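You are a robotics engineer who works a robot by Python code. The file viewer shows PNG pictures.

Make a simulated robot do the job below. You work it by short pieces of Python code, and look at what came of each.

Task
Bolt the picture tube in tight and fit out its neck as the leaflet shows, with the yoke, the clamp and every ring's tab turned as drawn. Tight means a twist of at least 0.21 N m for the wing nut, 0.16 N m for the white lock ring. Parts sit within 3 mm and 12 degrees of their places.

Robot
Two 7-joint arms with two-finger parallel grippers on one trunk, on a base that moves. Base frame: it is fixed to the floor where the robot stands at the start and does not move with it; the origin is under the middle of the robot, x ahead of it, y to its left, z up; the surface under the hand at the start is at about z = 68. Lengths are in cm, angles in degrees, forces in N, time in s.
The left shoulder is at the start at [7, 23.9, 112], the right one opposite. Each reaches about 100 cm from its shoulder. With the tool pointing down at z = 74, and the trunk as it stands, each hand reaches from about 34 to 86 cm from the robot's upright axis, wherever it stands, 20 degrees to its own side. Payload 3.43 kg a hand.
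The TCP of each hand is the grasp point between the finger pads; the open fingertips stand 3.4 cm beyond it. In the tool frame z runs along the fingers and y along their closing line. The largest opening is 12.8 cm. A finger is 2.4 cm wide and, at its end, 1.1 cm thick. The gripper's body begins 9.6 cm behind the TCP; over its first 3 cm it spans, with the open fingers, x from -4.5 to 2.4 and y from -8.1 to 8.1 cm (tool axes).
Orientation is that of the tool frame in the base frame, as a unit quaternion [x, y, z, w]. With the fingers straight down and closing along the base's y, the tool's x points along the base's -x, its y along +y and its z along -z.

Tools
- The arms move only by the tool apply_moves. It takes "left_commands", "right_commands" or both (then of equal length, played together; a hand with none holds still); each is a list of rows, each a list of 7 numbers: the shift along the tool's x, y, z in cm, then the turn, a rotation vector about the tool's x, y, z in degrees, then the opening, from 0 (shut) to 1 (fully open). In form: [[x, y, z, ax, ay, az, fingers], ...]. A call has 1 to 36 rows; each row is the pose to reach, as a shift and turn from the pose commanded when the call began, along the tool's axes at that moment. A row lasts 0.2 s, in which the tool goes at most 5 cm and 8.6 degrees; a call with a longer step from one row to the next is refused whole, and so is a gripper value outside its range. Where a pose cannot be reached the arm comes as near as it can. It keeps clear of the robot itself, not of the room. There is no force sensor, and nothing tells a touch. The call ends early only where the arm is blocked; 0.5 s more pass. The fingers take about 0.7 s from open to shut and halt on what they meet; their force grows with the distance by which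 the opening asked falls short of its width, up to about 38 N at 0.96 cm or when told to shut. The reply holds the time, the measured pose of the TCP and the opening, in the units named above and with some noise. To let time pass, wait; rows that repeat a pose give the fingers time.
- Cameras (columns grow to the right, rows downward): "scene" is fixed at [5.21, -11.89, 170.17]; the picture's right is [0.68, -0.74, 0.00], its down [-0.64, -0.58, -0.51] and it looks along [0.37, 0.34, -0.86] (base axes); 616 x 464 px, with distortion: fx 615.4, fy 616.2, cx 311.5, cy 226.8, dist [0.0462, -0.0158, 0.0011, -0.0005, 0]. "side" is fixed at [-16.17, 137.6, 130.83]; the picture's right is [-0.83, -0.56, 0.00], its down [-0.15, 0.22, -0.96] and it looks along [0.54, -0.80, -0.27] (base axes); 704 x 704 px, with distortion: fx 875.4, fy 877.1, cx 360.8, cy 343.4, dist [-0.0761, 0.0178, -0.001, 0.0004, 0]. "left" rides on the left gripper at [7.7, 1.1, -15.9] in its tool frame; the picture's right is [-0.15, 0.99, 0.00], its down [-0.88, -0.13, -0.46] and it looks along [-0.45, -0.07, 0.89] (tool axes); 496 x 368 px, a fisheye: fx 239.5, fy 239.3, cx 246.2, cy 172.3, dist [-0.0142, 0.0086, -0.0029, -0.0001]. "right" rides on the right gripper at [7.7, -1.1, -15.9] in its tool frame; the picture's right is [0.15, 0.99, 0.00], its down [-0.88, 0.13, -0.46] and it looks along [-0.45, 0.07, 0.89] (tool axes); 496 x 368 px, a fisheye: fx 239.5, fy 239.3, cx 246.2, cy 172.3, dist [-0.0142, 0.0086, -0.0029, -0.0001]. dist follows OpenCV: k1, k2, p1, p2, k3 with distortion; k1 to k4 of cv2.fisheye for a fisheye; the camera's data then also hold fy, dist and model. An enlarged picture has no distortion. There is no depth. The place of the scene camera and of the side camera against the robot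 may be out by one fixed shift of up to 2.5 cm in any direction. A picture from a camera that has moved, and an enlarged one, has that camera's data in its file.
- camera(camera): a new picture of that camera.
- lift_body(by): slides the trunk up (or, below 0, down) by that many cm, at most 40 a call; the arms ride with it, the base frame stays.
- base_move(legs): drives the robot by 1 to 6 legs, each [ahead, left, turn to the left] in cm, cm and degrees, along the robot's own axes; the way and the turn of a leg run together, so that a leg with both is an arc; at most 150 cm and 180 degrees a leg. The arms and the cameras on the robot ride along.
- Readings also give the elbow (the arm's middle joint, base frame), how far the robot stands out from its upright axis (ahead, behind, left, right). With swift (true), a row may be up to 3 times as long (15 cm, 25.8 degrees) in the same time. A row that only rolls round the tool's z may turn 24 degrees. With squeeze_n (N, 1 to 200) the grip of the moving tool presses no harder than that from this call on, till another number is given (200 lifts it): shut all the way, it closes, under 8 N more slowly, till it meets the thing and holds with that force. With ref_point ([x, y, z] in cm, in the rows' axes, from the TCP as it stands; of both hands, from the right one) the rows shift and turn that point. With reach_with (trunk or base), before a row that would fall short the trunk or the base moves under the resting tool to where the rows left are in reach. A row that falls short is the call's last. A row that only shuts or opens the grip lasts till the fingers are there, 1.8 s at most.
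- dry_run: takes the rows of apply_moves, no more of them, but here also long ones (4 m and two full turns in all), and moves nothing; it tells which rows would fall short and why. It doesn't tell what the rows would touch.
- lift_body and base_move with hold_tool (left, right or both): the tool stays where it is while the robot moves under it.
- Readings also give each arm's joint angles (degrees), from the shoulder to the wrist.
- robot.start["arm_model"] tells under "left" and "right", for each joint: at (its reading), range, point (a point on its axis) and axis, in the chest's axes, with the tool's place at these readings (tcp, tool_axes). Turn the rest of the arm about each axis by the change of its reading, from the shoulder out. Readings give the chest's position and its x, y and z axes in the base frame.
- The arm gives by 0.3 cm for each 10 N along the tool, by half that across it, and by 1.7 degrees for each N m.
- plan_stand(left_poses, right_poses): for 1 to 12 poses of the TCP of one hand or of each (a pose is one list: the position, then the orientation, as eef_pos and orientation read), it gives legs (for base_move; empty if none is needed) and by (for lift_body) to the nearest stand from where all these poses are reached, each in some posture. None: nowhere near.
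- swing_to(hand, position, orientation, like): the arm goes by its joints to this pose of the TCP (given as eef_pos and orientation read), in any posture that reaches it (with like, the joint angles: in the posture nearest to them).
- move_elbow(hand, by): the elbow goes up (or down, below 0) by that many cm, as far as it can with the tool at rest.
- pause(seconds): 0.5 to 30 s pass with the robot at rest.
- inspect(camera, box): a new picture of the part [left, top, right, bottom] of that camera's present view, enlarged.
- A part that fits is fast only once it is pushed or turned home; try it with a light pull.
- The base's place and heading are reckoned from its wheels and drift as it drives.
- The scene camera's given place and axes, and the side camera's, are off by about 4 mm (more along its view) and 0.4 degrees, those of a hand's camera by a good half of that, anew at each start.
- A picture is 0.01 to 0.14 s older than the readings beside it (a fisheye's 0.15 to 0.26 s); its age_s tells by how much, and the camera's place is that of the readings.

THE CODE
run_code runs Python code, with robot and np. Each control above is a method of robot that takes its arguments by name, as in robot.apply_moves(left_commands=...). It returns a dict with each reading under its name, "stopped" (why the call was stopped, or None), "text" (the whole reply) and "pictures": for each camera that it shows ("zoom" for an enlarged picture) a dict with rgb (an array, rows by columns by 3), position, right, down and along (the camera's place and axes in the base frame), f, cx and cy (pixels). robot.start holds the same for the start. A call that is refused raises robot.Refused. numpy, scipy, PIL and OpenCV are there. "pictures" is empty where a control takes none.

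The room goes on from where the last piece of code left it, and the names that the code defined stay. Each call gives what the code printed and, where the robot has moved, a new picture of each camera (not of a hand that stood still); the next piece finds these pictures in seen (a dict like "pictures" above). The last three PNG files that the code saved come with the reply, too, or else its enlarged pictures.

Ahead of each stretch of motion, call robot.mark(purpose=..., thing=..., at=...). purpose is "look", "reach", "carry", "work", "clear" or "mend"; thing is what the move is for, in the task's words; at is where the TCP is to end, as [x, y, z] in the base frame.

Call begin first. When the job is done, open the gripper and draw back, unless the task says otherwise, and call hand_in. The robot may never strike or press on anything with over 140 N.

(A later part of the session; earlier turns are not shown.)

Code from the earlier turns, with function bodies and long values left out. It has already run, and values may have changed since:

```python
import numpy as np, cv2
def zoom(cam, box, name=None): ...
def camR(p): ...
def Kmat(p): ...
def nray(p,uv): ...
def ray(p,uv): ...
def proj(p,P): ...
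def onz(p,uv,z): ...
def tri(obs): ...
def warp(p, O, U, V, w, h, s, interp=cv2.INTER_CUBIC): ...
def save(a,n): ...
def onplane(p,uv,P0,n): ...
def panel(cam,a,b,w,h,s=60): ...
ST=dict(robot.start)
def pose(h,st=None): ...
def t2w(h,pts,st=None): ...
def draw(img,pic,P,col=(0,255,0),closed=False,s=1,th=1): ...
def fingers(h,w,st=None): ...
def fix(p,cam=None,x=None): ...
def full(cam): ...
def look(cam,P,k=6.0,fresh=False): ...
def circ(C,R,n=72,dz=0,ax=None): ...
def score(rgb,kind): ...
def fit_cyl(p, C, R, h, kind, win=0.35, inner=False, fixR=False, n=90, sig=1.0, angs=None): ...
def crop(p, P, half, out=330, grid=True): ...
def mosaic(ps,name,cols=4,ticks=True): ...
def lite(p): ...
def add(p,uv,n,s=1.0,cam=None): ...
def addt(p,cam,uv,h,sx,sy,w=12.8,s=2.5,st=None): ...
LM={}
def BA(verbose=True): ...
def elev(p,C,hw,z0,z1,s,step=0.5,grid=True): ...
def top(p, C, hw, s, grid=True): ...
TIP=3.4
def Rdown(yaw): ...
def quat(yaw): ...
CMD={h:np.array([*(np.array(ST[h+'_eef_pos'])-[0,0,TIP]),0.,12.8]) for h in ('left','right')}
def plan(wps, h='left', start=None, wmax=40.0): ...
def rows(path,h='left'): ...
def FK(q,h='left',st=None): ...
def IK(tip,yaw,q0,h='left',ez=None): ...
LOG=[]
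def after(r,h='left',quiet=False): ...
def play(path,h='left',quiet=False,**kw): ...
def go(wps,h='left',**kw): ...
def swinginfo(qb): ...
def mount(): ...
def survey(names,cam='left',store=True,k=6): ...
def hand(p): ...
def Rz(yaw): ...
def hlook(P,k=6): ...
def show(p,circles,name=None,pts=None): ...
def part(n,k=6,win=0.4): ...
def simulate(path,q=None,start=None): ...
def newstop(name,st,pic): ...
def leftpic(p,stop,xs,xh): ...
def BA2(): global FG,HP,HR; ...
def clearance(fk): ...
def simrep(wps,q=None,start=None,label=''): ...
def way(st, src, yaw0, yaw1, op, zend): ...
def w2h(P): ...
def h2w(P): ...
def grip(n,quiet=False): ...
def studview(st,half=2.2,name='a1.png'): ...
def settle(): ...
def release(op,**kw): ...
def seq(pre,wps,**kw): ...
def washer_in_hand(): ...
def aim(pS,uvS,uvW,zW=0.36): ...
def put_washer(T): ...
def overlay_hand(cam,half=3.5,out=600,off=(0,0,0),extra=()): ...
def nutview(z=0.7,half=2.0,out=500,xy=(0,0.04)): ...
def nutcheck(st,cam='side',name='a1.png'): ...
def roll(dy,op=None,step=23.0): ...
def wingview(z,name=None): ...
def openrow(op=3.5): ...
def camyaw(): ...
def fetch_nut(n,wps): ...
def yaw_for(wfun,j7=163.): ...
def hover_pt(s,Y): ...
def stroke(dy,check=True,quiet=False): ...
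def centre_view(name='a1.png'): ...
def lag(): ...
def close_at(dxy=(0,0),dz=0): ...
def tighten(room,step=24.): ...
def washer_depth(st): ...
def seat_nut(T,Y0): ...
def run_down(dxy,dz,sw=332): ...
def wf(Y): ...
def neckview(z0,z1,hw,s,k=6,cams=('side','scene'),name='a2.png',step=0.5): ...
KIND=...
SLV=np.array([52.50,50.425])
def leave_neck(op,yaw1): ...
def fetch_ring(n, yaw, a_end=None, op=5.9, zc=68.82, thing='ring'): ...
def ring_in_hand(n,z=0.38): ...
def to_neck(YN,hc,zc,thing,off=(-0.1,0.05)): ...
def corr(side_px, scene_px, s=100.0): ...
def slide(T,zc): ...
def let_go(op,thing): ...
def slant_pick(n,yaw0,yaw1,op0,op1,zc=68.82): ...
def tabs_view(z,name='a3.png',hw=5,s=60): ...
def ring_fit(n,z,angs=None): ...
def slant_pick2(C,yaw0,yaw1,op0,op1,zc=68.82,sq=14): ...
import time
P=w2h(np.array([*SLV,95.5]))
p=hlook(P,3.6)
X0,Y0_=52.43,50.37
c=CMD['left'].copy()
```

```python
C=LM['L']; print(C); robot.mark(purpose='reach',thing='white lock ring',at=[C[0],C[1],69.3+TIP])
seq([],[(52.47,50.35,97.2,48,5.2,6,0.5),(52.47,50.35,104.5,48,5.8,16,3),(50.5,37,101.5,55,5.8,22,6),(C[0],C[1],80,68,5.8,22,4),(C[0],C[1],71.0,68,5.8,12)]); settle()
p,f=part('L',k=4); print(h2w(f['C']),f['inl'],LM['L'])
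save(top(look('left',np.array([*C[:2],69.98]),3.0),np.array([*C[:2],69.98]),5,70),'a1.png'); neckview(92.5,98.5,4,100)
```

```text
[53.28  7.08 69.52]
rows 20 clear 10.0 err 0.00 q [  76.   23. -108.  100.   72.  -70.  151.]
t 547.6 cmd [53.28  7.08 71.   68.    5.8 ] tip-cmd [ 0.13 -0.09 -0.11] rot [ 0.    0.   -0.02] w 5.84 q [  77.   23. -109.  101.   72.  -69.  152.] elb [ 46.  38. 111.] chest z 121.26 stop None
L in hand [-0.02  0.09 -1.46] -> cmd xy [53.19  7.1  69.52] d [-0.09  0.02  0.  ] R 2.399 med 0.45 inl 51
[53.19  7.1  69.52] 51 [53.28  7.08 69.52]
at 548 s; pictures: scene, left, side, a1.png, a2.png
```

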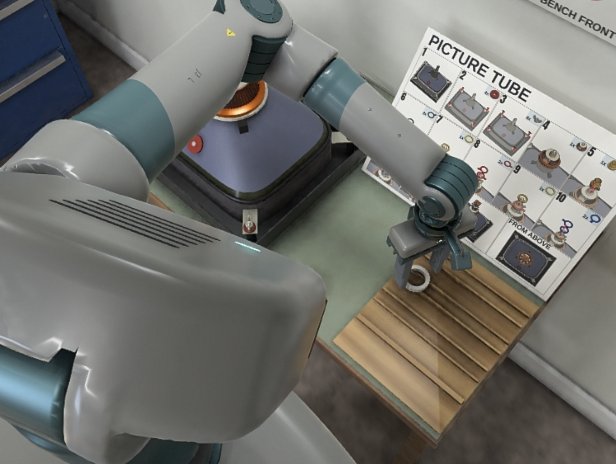

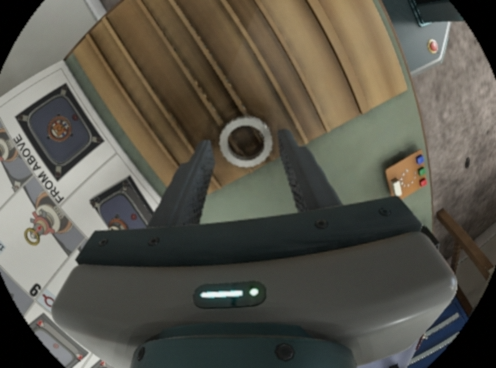

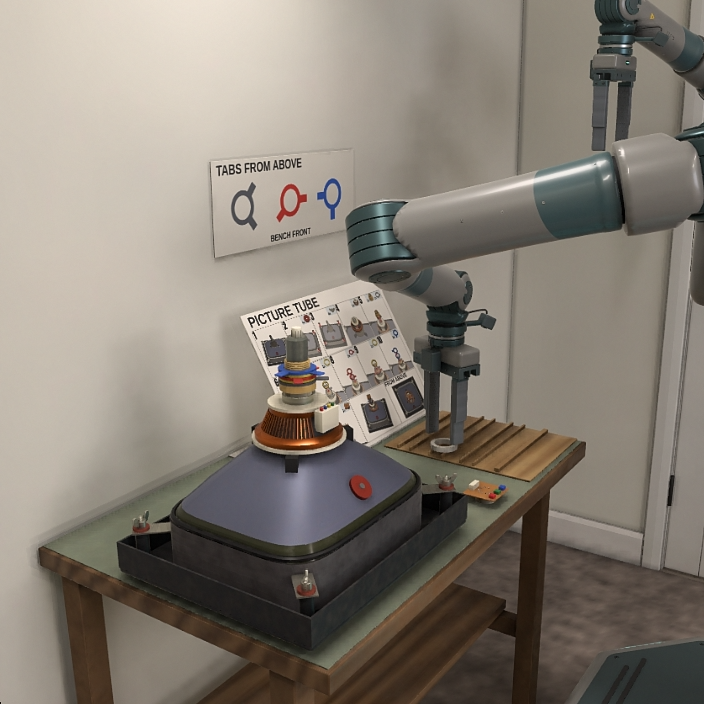

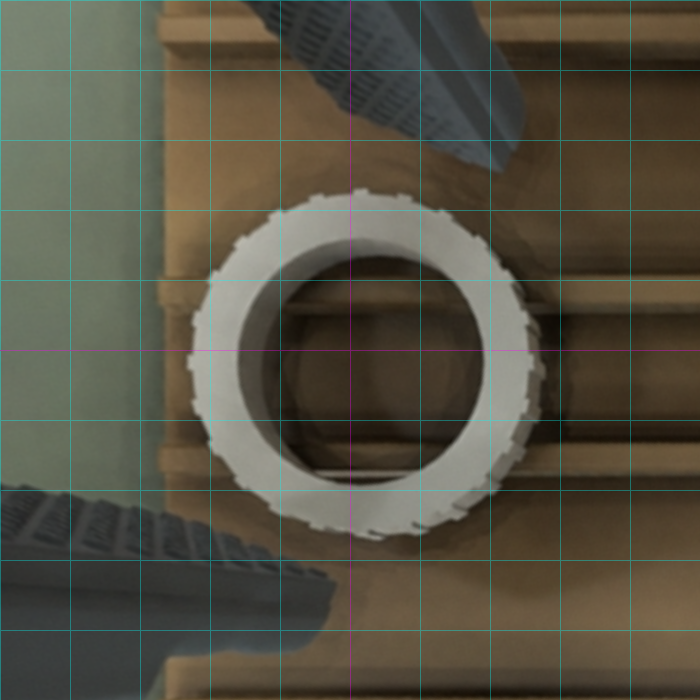

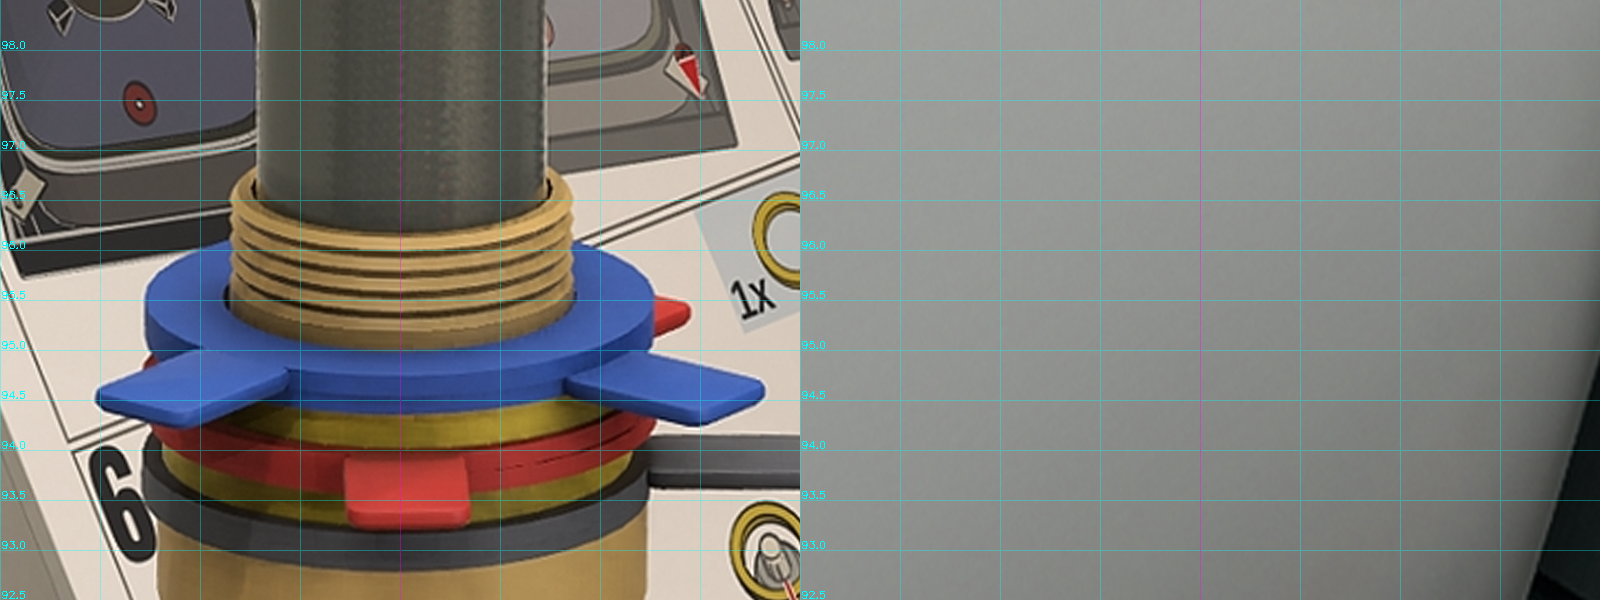

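```python
go([(53.18,7.07,70.3,68,5.8,3),(53.18,7.07,69.34,68,5.5,3)]); grip(22); settle()
kd,R,h=KIND['L']; print(KIND['L'])
P=np.array([0,0.04,0.25]); p=hlook(P,3.6); save(top(p,np.array([0,0.04,0.7]),4,80),'a1.png')
hc=ring_fit('L',0.25,angs=np.r_[-55:56:2,125:236:2])
```

```text
t 549.8 cmd [53.18  7.07 69.34 68.    5.5 ] tip-cmd [ 0.08 -0.05 -0.02] rot [-0.06  0.09  0.08] w 5.64 q [  75.   22. -110.   99.   71.  -68.  151.] elb [ 46.  37. 111.] chest z 121.26 stop None
t 550.7 cmd [53.18  7.07 69.34 68.    0.  ] tip-cmd [ 0.11 -0.05  0.01] rot [-0.13  0.19  0.08] w 4.65 q [  75.   22. -110.   99.   71.  -68.  151.] elb [ 46.  37. 110.] chest z 121.26 stop None
('white', 2.42, 0.9)
L in hand [-0.06  0.07  0.25] inl 74
at 551 s; pictures: scene, left, side, a1.png
```

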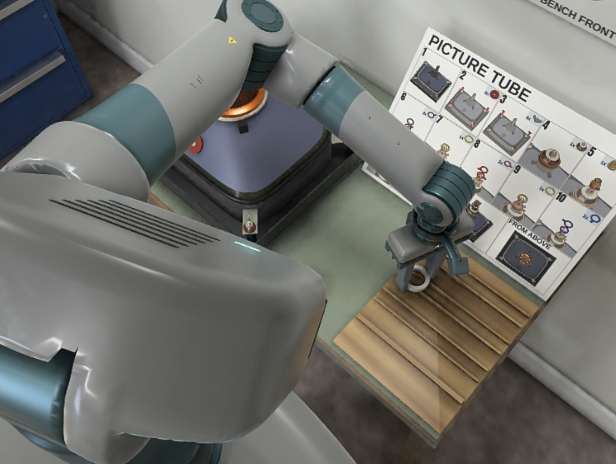

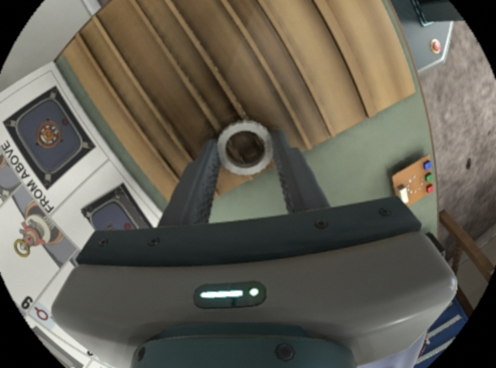

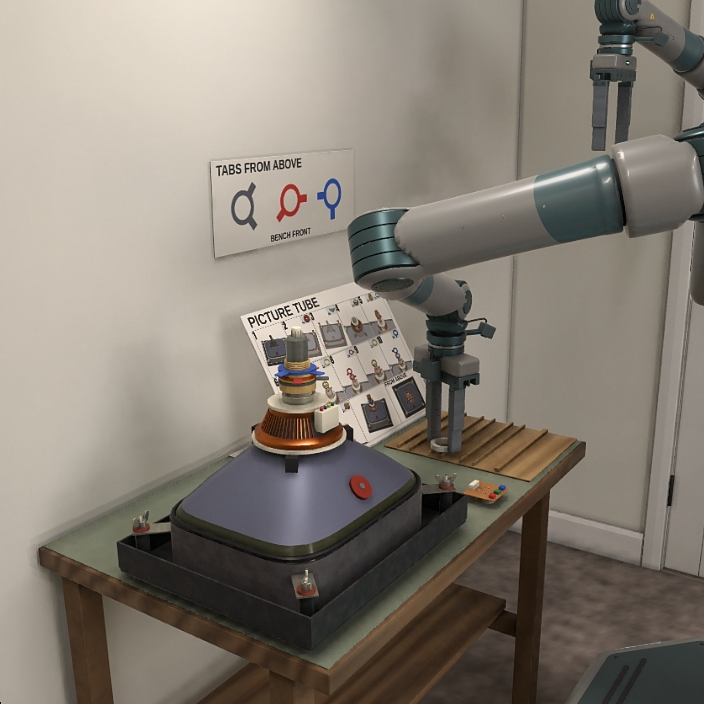

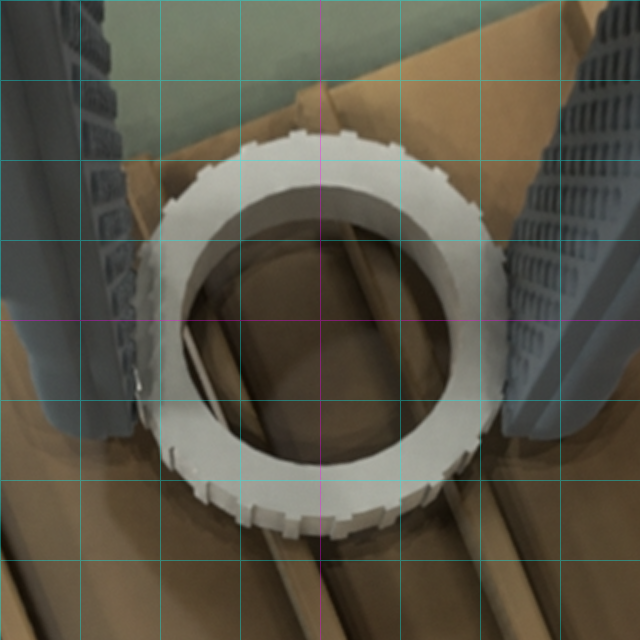

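```python
hc=np.array([-0.06,0.04]); YN=133.
c=CMD['left'].copy(); T=SLV+(-0.08,-0.04)-(Rz(YN)@np.r_[hc,0])[:2]
robot.mark(purpose='carry',thing='white lock ring',at=[*T,96.8+TIP])
wps=[(c[0],c[1],72,c[3],0,8,1),(c[0],c[1],80,c[3]+2,0,16,5),(51.5,40,104.3,112,0,22,4),(T[0],T[1],103.8,128,0,14,1.2),(T[0],T[1],100,YN,0,6),(T[0],T[1],97.3,YN,0,4)]
sim=simulate(plan(wps)); print(max(s[0][6] for s in sim))
seq([],wps); settle()
print(T, ST['left_width'])
neckview(93.5,99.5,4,100)
p=hlook(P,3.6); save(top(p,np.array([0,0.04,0.7]),4,80),'a1.png')
```

```text
162.25257242312668
rows 24 clear 10.3 err 0.00 q [ 103.   74. -102.  104.   94.  -90.  162.]
t 557.3 cmd [ 52.41  50.46  97.3  133.     0.  ] tip-cmd [ 0.12 -0.13  0.13] rot [-0.06  0.15 -0.18] w 4.65 q [ 104.   74. -102.  105.   94.  -91.  163.] elb [ 21.  64. 124.] chest z 121.17 stop None
[52.41 50.46] 4.65
at 558 s; pictures: scene, left, side, a2.png, a1.png
```

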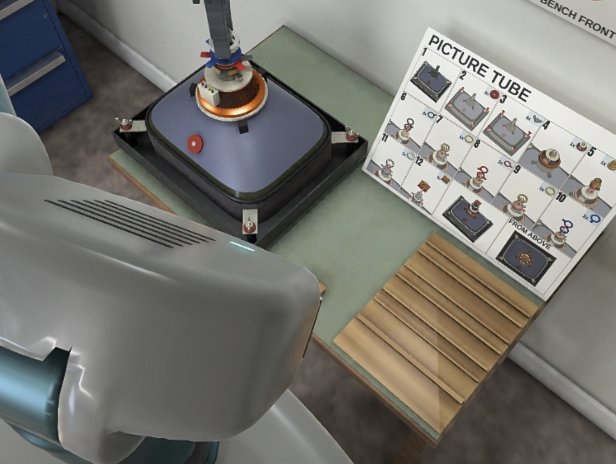

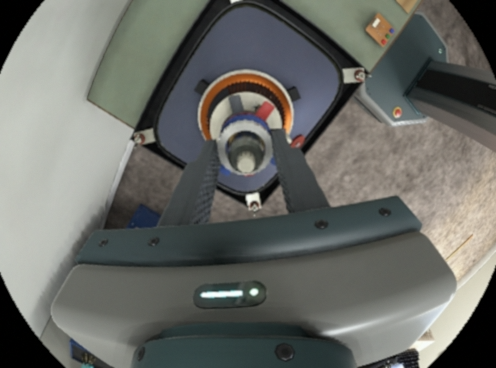

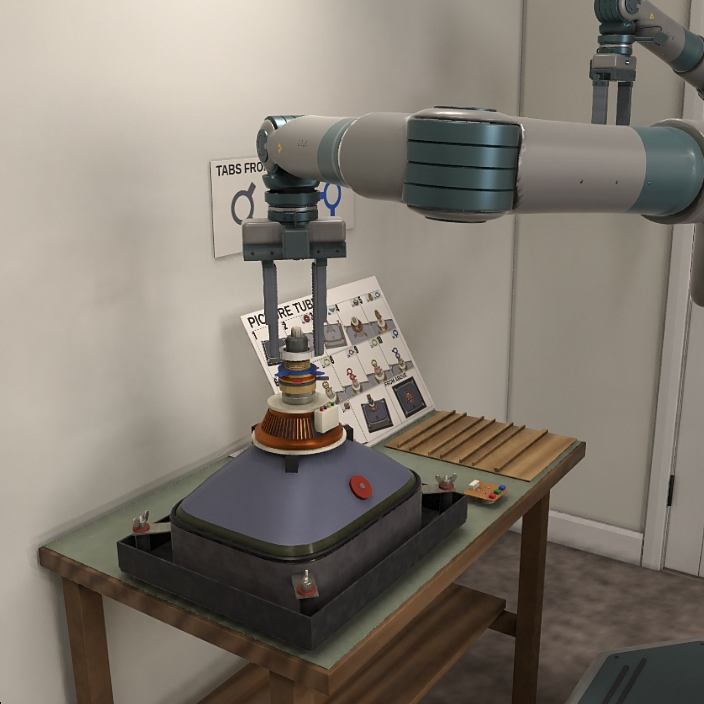

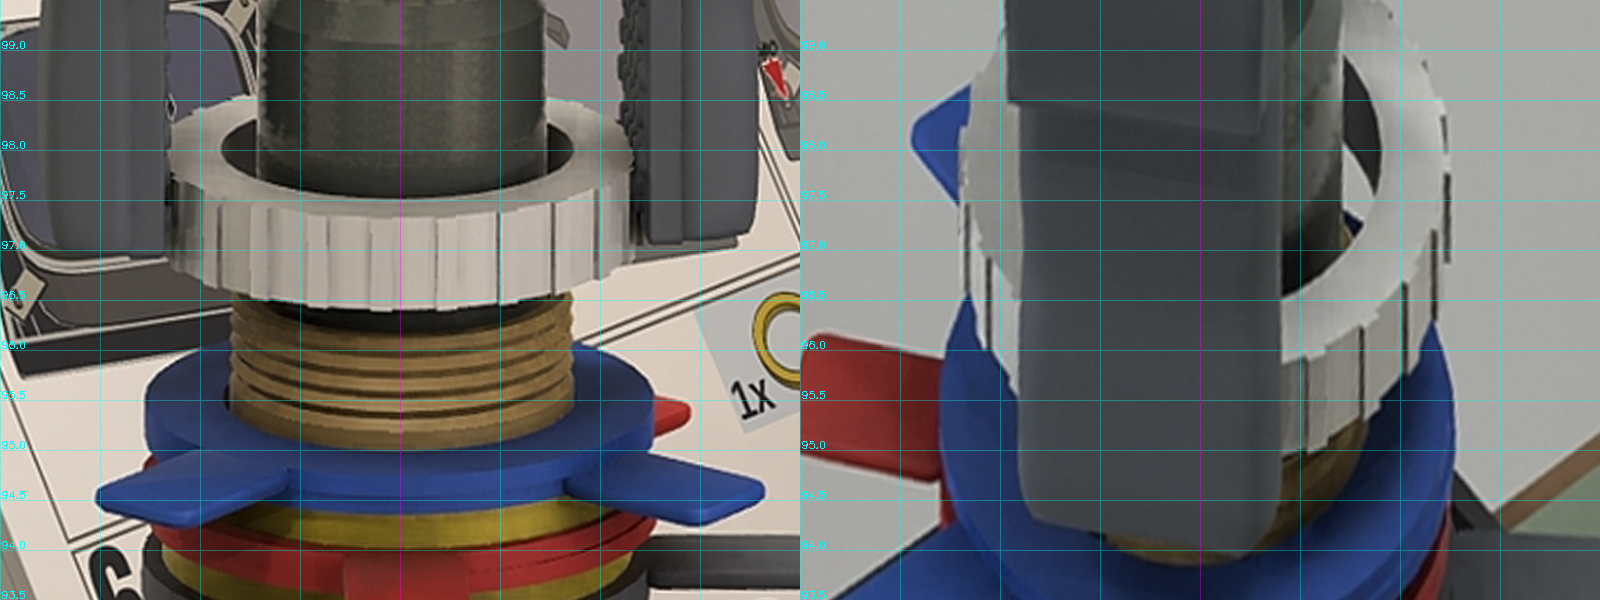

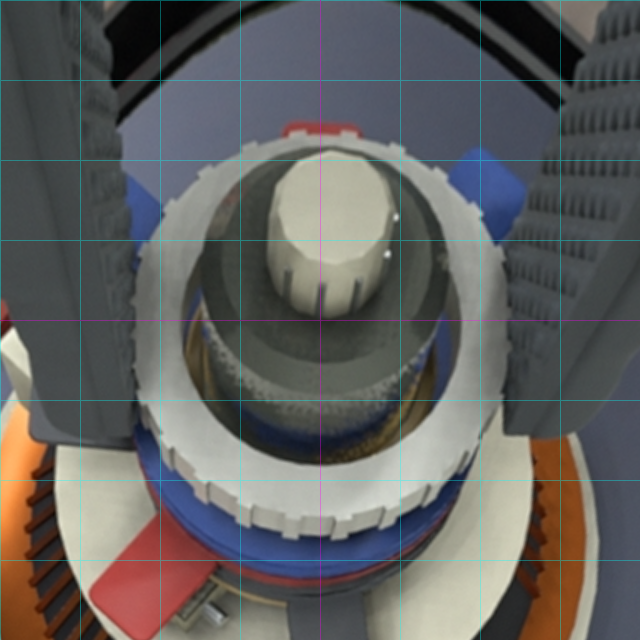

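```python
r=robot.inspect(camera='scene',box=[470,130,616,270]); save(r['pictures']['zoom']['rgb'],'a1.png')
r=robot.inspect(camera='scene',box=[360,110,500,245]); save(r['pictures']['zoom']['rgb'],'a2.png')
r=robot.inspect(camera='scene',box=[480,215,575,300]); save(r['pictures']['zoom']['rgb'],'a3.png')
```

```text
at 558 s; pictures: a1.png, a2.png, a3.png
```

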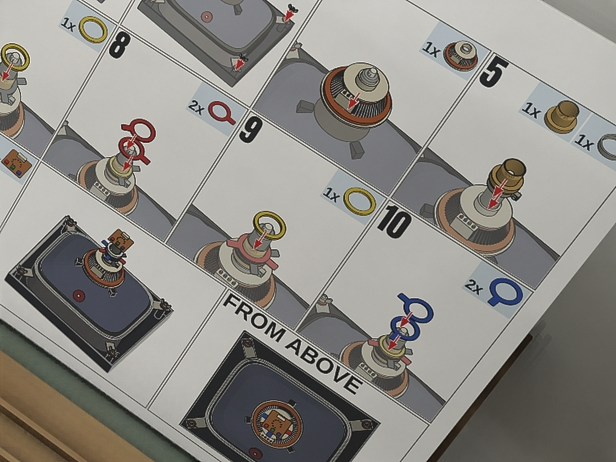

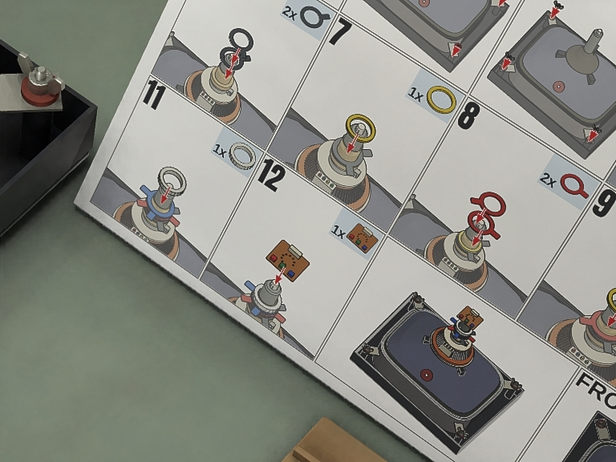

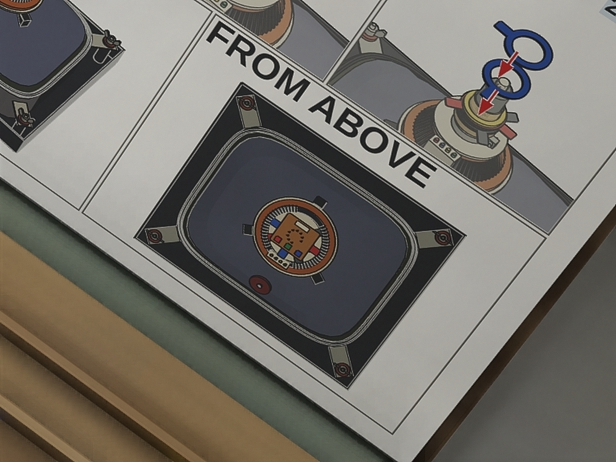

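```python
T=T+np.array([-0.07,0.0]); c=CMD['left'].copy()
go([(T[0],T[1],c[2]-0.08,c[3],0,0.6),(T[0],T[1],97.02,c[3],0,1.2)])
neckview(93.5,99.5,4,100)
```

```text
t 558.6 cmd [ 52.34  50.46  97.02 133.     0.  ] tip-cmd [ 0.07 -0.01 -0.12] rot [-0.06  0.15 -0.18] w 4.65 q [ 103.   74. -102.  105.   94.  -90.  163.] elb [ 21.  64. 124.] chest z 121.17 stop None
at 559 s; pictures: scene, left, side, a2.png
```

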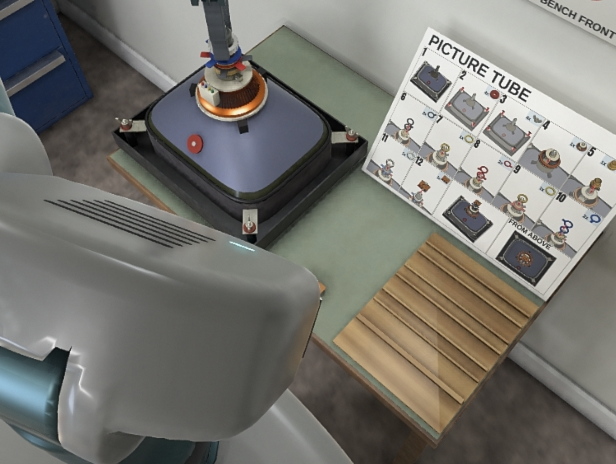

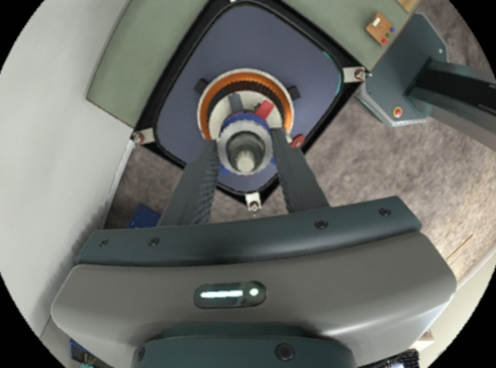

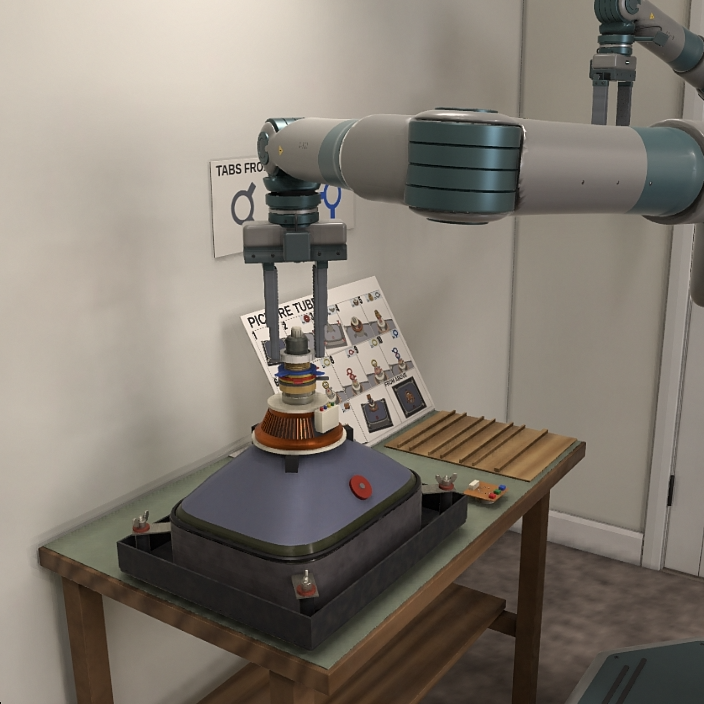

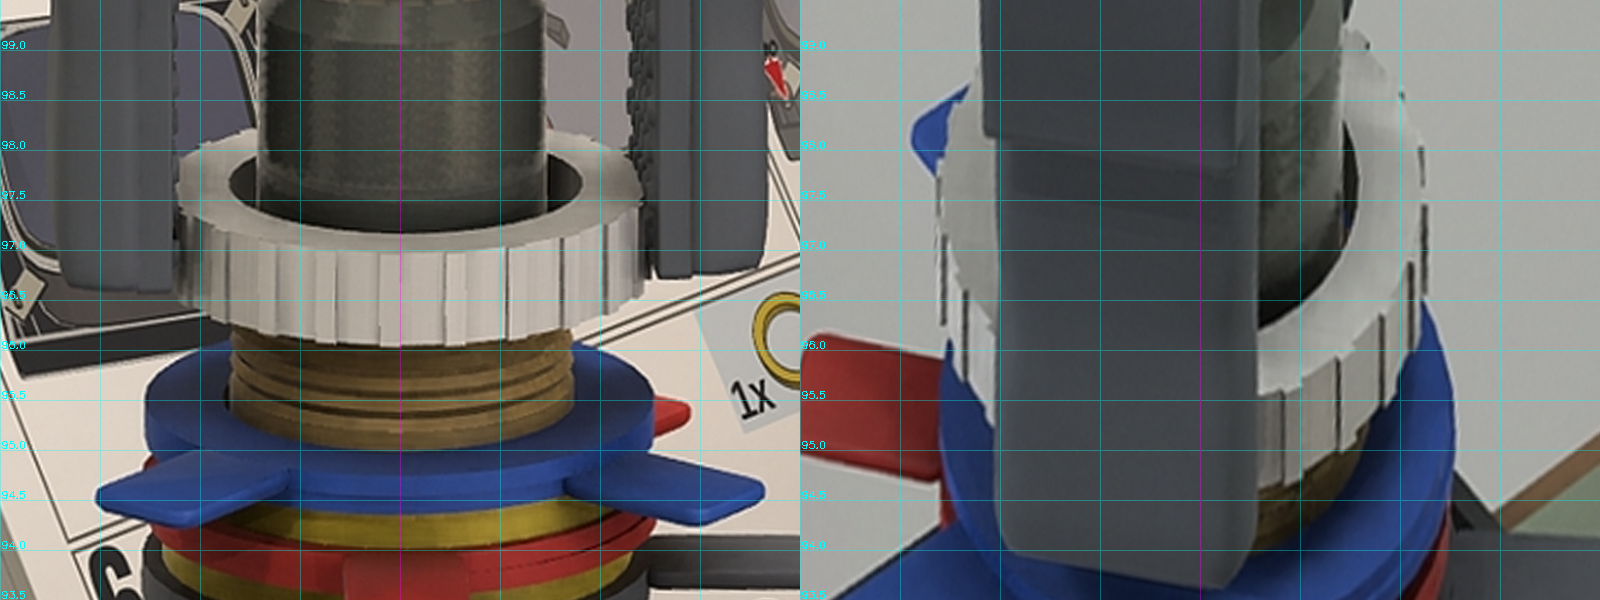

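```python
d=corr(3.5,-16); print(d); T=T+0.55*d; c=CMD['left'].copy()
go([(T[0],T[1],c[2]-0.03,c[3],0,0.4),(T[0],T[1],96.85,c[3],0,1.0)])
neckview(93.5,99.5,4,100)
```

```text
[ 0.12 -0.1 ]
t 559.5 cmd [ 52.41  50.4   96.85 133.     0.  ] tip-cmd [-0.03 -0.05 -0.04] rot [-0.06  0.15 -0.18] w 4.65 q [ 103.   74. -102.  105.   94.  -90.  163.] elb [ 21.  64. 124.] chest z 121.17 stop None
at 560 s; pictures: scene, side, a2.png
```

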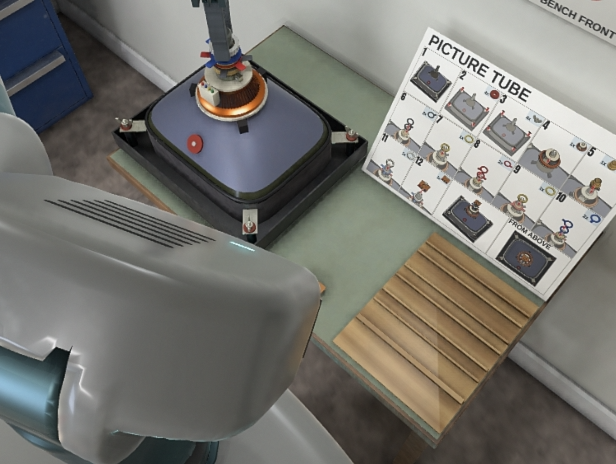

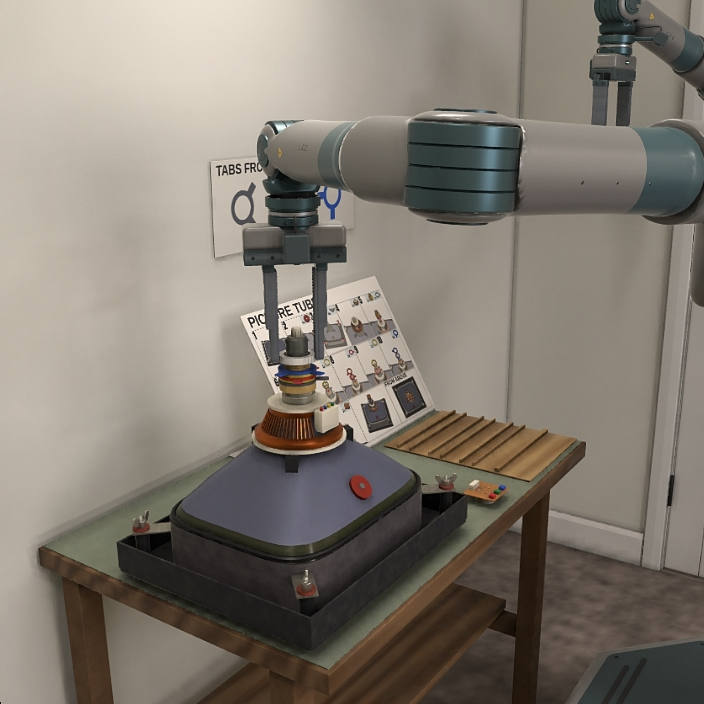

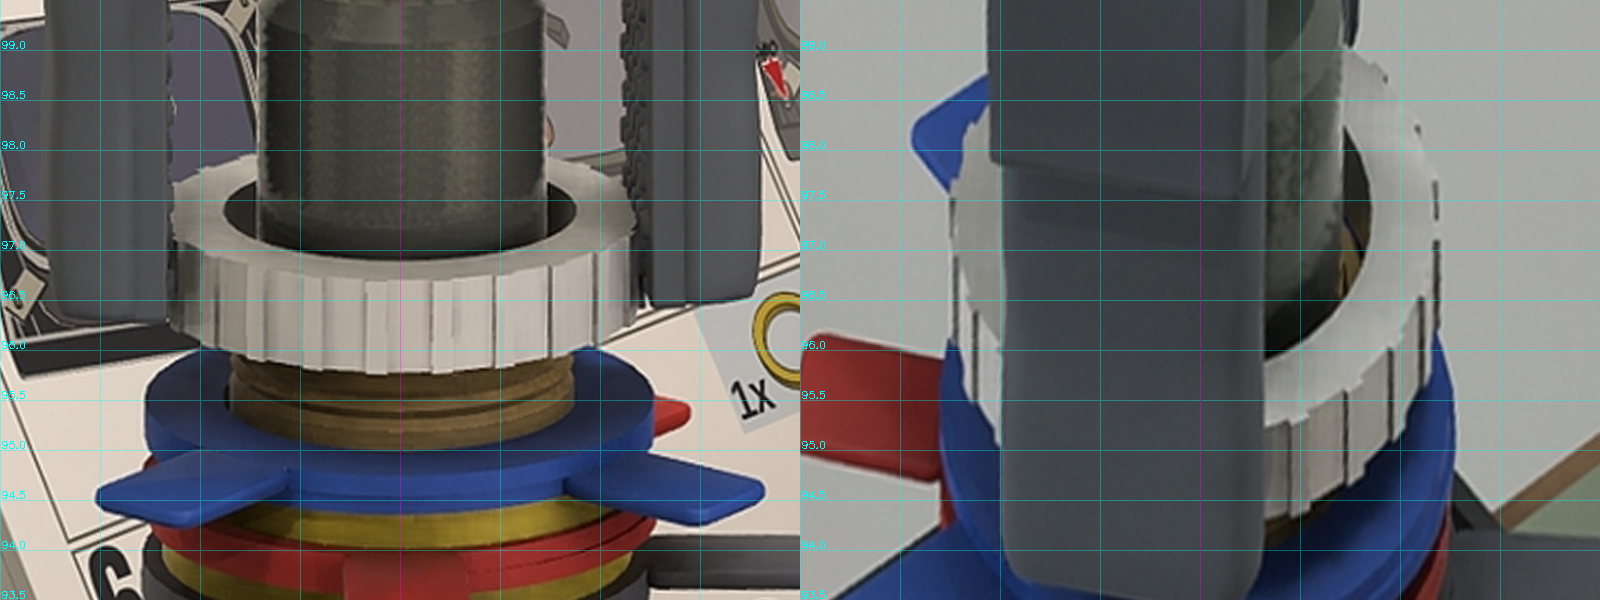

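```python
robot.mark(purpose='work',thing='white lock ring',at=[T[0],T[1],95.9+TIP])
c=CMD['left'].copy(); go([(T[0],T[1],96.45,c[3],0,1.0)])
neckview(93.5,99.5,4,100)
```

```text
t 560.2 cmd [ 52.41  50.4   96.45 133.     0.  ] tip-cmd [ 0.07 -0.01  0.13] rot [-0.06  0.15 -0.18] w 4.64 q [ 103.   74. -102.  105.   93.  -90.  163.] elb [ 21.  64. 124.] chest z 121.17 stop None
at 560 s; pictures: scene, side, a2.png
```

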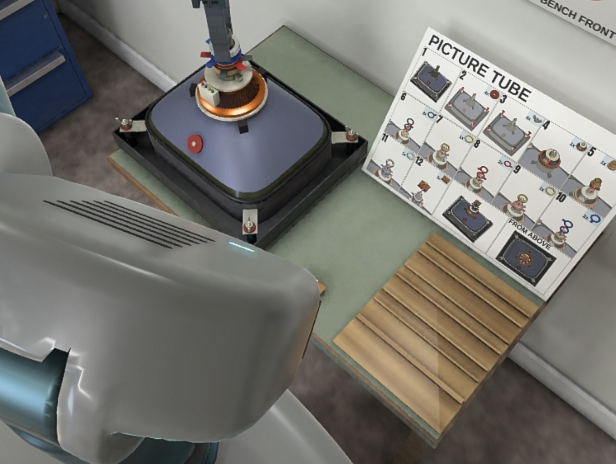

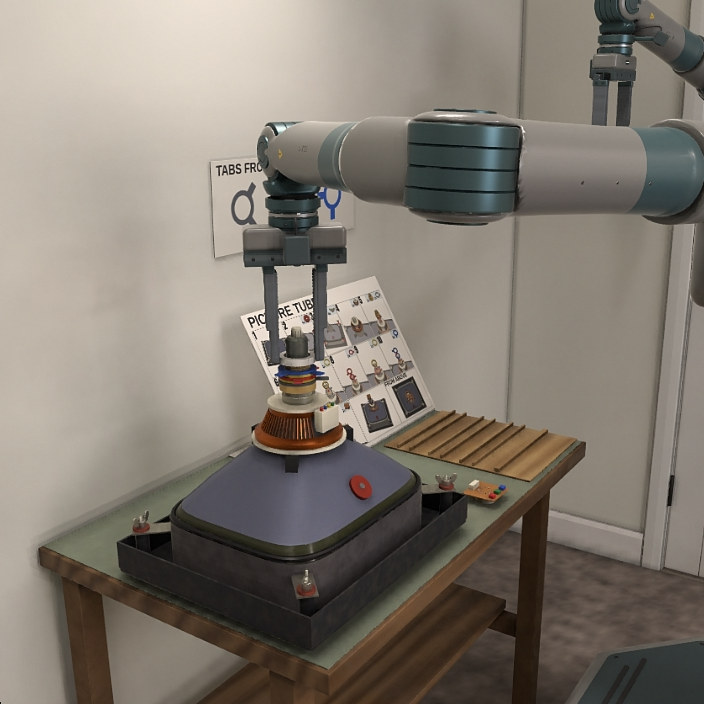

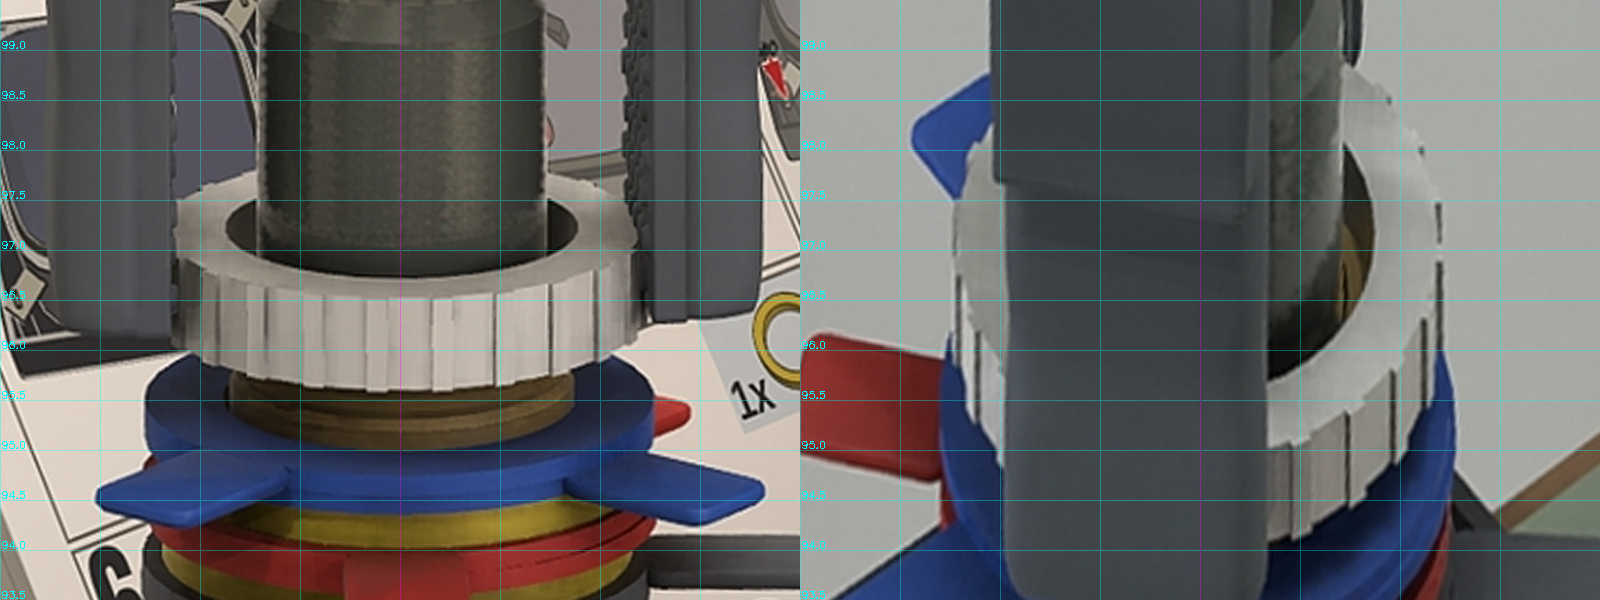

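```python
stroke(-326); print('lag',lag())
neckview(93.5,99.5,4,100)
```

```text
t 563.9 cmd [  52.41   50.4    96.45 -193.      0.  ] tip-cmd [-0.01 -0.11 -0.09] rot [-0.21  0.14  0.03] w 4.6 q [  99.   75.  -98.  105.   93.  -90. -163.] elb [ 21.  64. 123.] chest z 121.49 stop None
lag 0.02960103092130889
at 564 s; pictures: scene, left, side, a2.png
```

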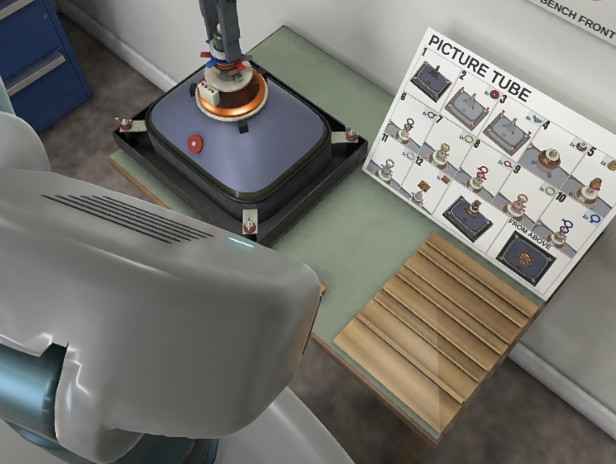

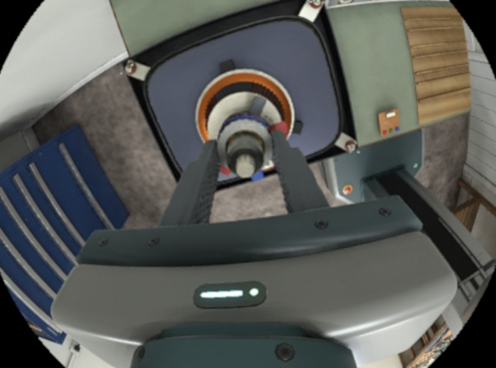

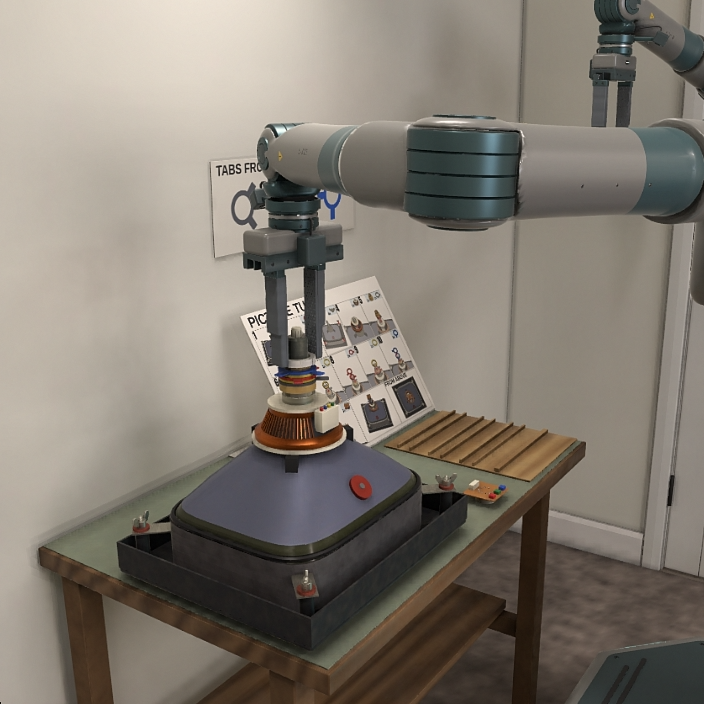

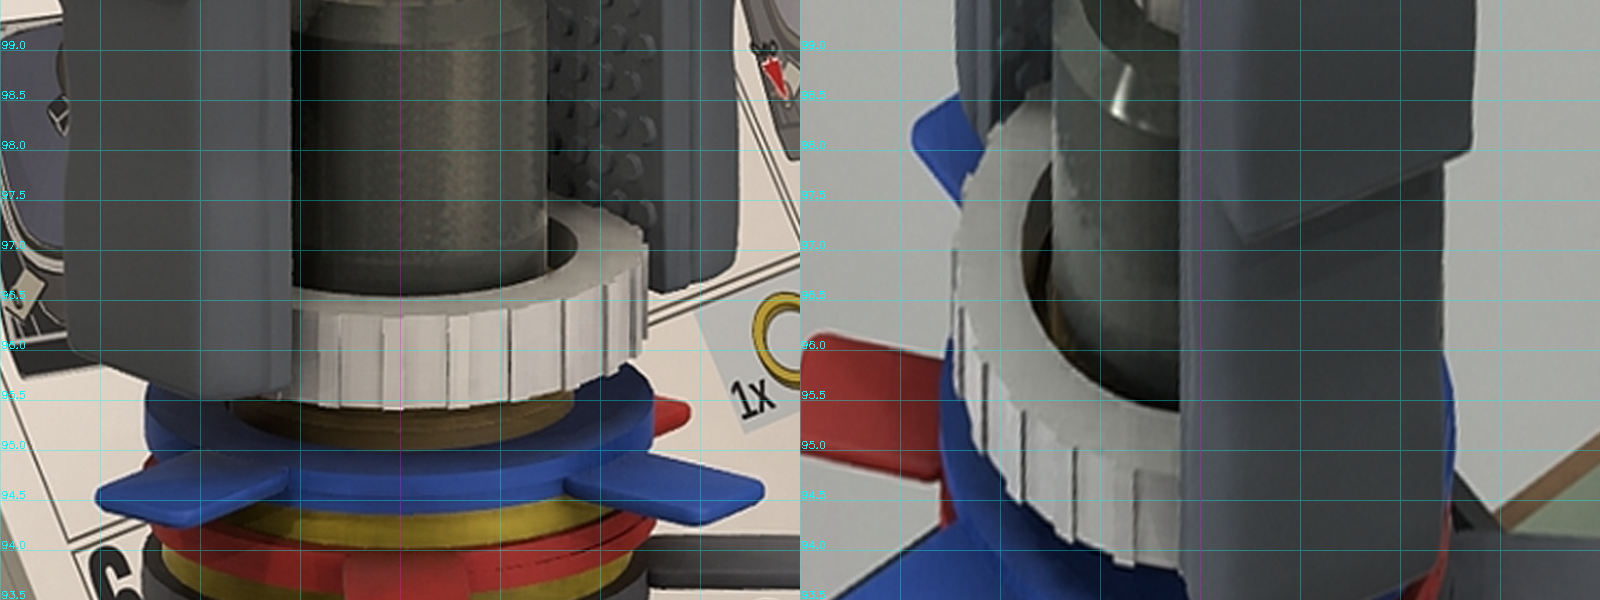

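```python
FOLLOW=[True]
def lock_stroke(dy,pitch=0.2):
    c=CMD['left'].copy(); path=np.array(roll(dy)); dz=(path[:,3]-c[3])/360*pitch
    sim=simulate(path); assert min(clearance(x[1]) for x in sim)>3
    assert 'every row' in robot.dry_run(left_commands=rows(path))['text']
    if FOLLOW[0]:
        p2=path.copy(); p2[:,2]+=dz
        try: return play(p2)
        except robot.Refused as e: print('refused',str(e)[:200]); FOLLOW[0]=False
    c[2]+=dz[-1]; path[:,2]=c[2]; return play(np.vstack([c,path]))
def regrip(z,back,xy=None,sq=18):
    c=CMD['left'].copy(); c[4]=5.6; play([c],quiet=True)
    path=np.array(roll(back)); 
    if FOLLOW[0]:
        p2=path.copy(); p2[:,2]=np.linspace(c[2],z,len(path)+1)[1:]
        try: play(p2,quiet=True)
        except robot.Refused as e: print('refused',str(e)[:200]); FOLLOW[0]=False; play(path,quiet=True)
    else: play(path,quiet=True)
    c=CMD['left'].copy(); c[2]=z; c[4]=0
    if xy is not None: c[:2]=xy
    play([c],squeeze_n=sq); assert 4.3<ST['left_width']<5.0
regrip(96.35,326,xy=(52.45,50.39)); lock_stroke(-326); print('lag',lag())
im1=neckview(93.5,99.5,4,100,cams=('side',))
if lag()<0.45:
    regrip(96.2,326); lock_stroke(-326); print('lag',lag())
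neckview(93.5,99.5,4,100); save(im1,'a1.png')
```

```text
t 569.5 cmd [ 52.45  50.39  96.35 133.     0.  ] tip-cmd [-0.02  0.06 -0.09] rot [ 0.05  0.11 -0.03] w 4.68 q [ 102.   74. -102.  105.   93.  -89.  163.] elb [ 22.  64. 124.] chest z 121.24 stop None
t 573.1 cmd [  52.45   50.39   96.17 -193.      0.  ] tip-cmd [ 0.06 -0.1  -0.12] rot [-0.24 -0.09 -0.21] w 4.68 q [ 101.   74. -100.  105.   93.  -89. -163.] elb [ 21.  65. 124.] chest z 121.08 stop None
lag -0.13681335977986062
t 578.4 cmd [ 52.45  50.39  96.2  133.     0.  ] tip-cmd [ 0.1  -0.1   0.06] rot [-0.11  0.05  0.23] w 4.69 q [ 101.   74. -100.  105.   93.  -89.  163.] elb [ 21.  64. 124.] chest z 121.65 stop None
t 582.1 cmd [  52.45   50.39   96.02 -193.      0.  ] tip-cmd [ 0.1  -0.08  0.1 ] rot [-0.21  0.14 -0.1 ] w 4.69 q [ 100.   74.  -99.  105.   93.  -90. -163.] elb [ 21.  64. 123.] chest z 121.48 stop None
lag -0.009480773010616013
at 582 s; pictures: scene, left, side, a2.png, a1.png
```

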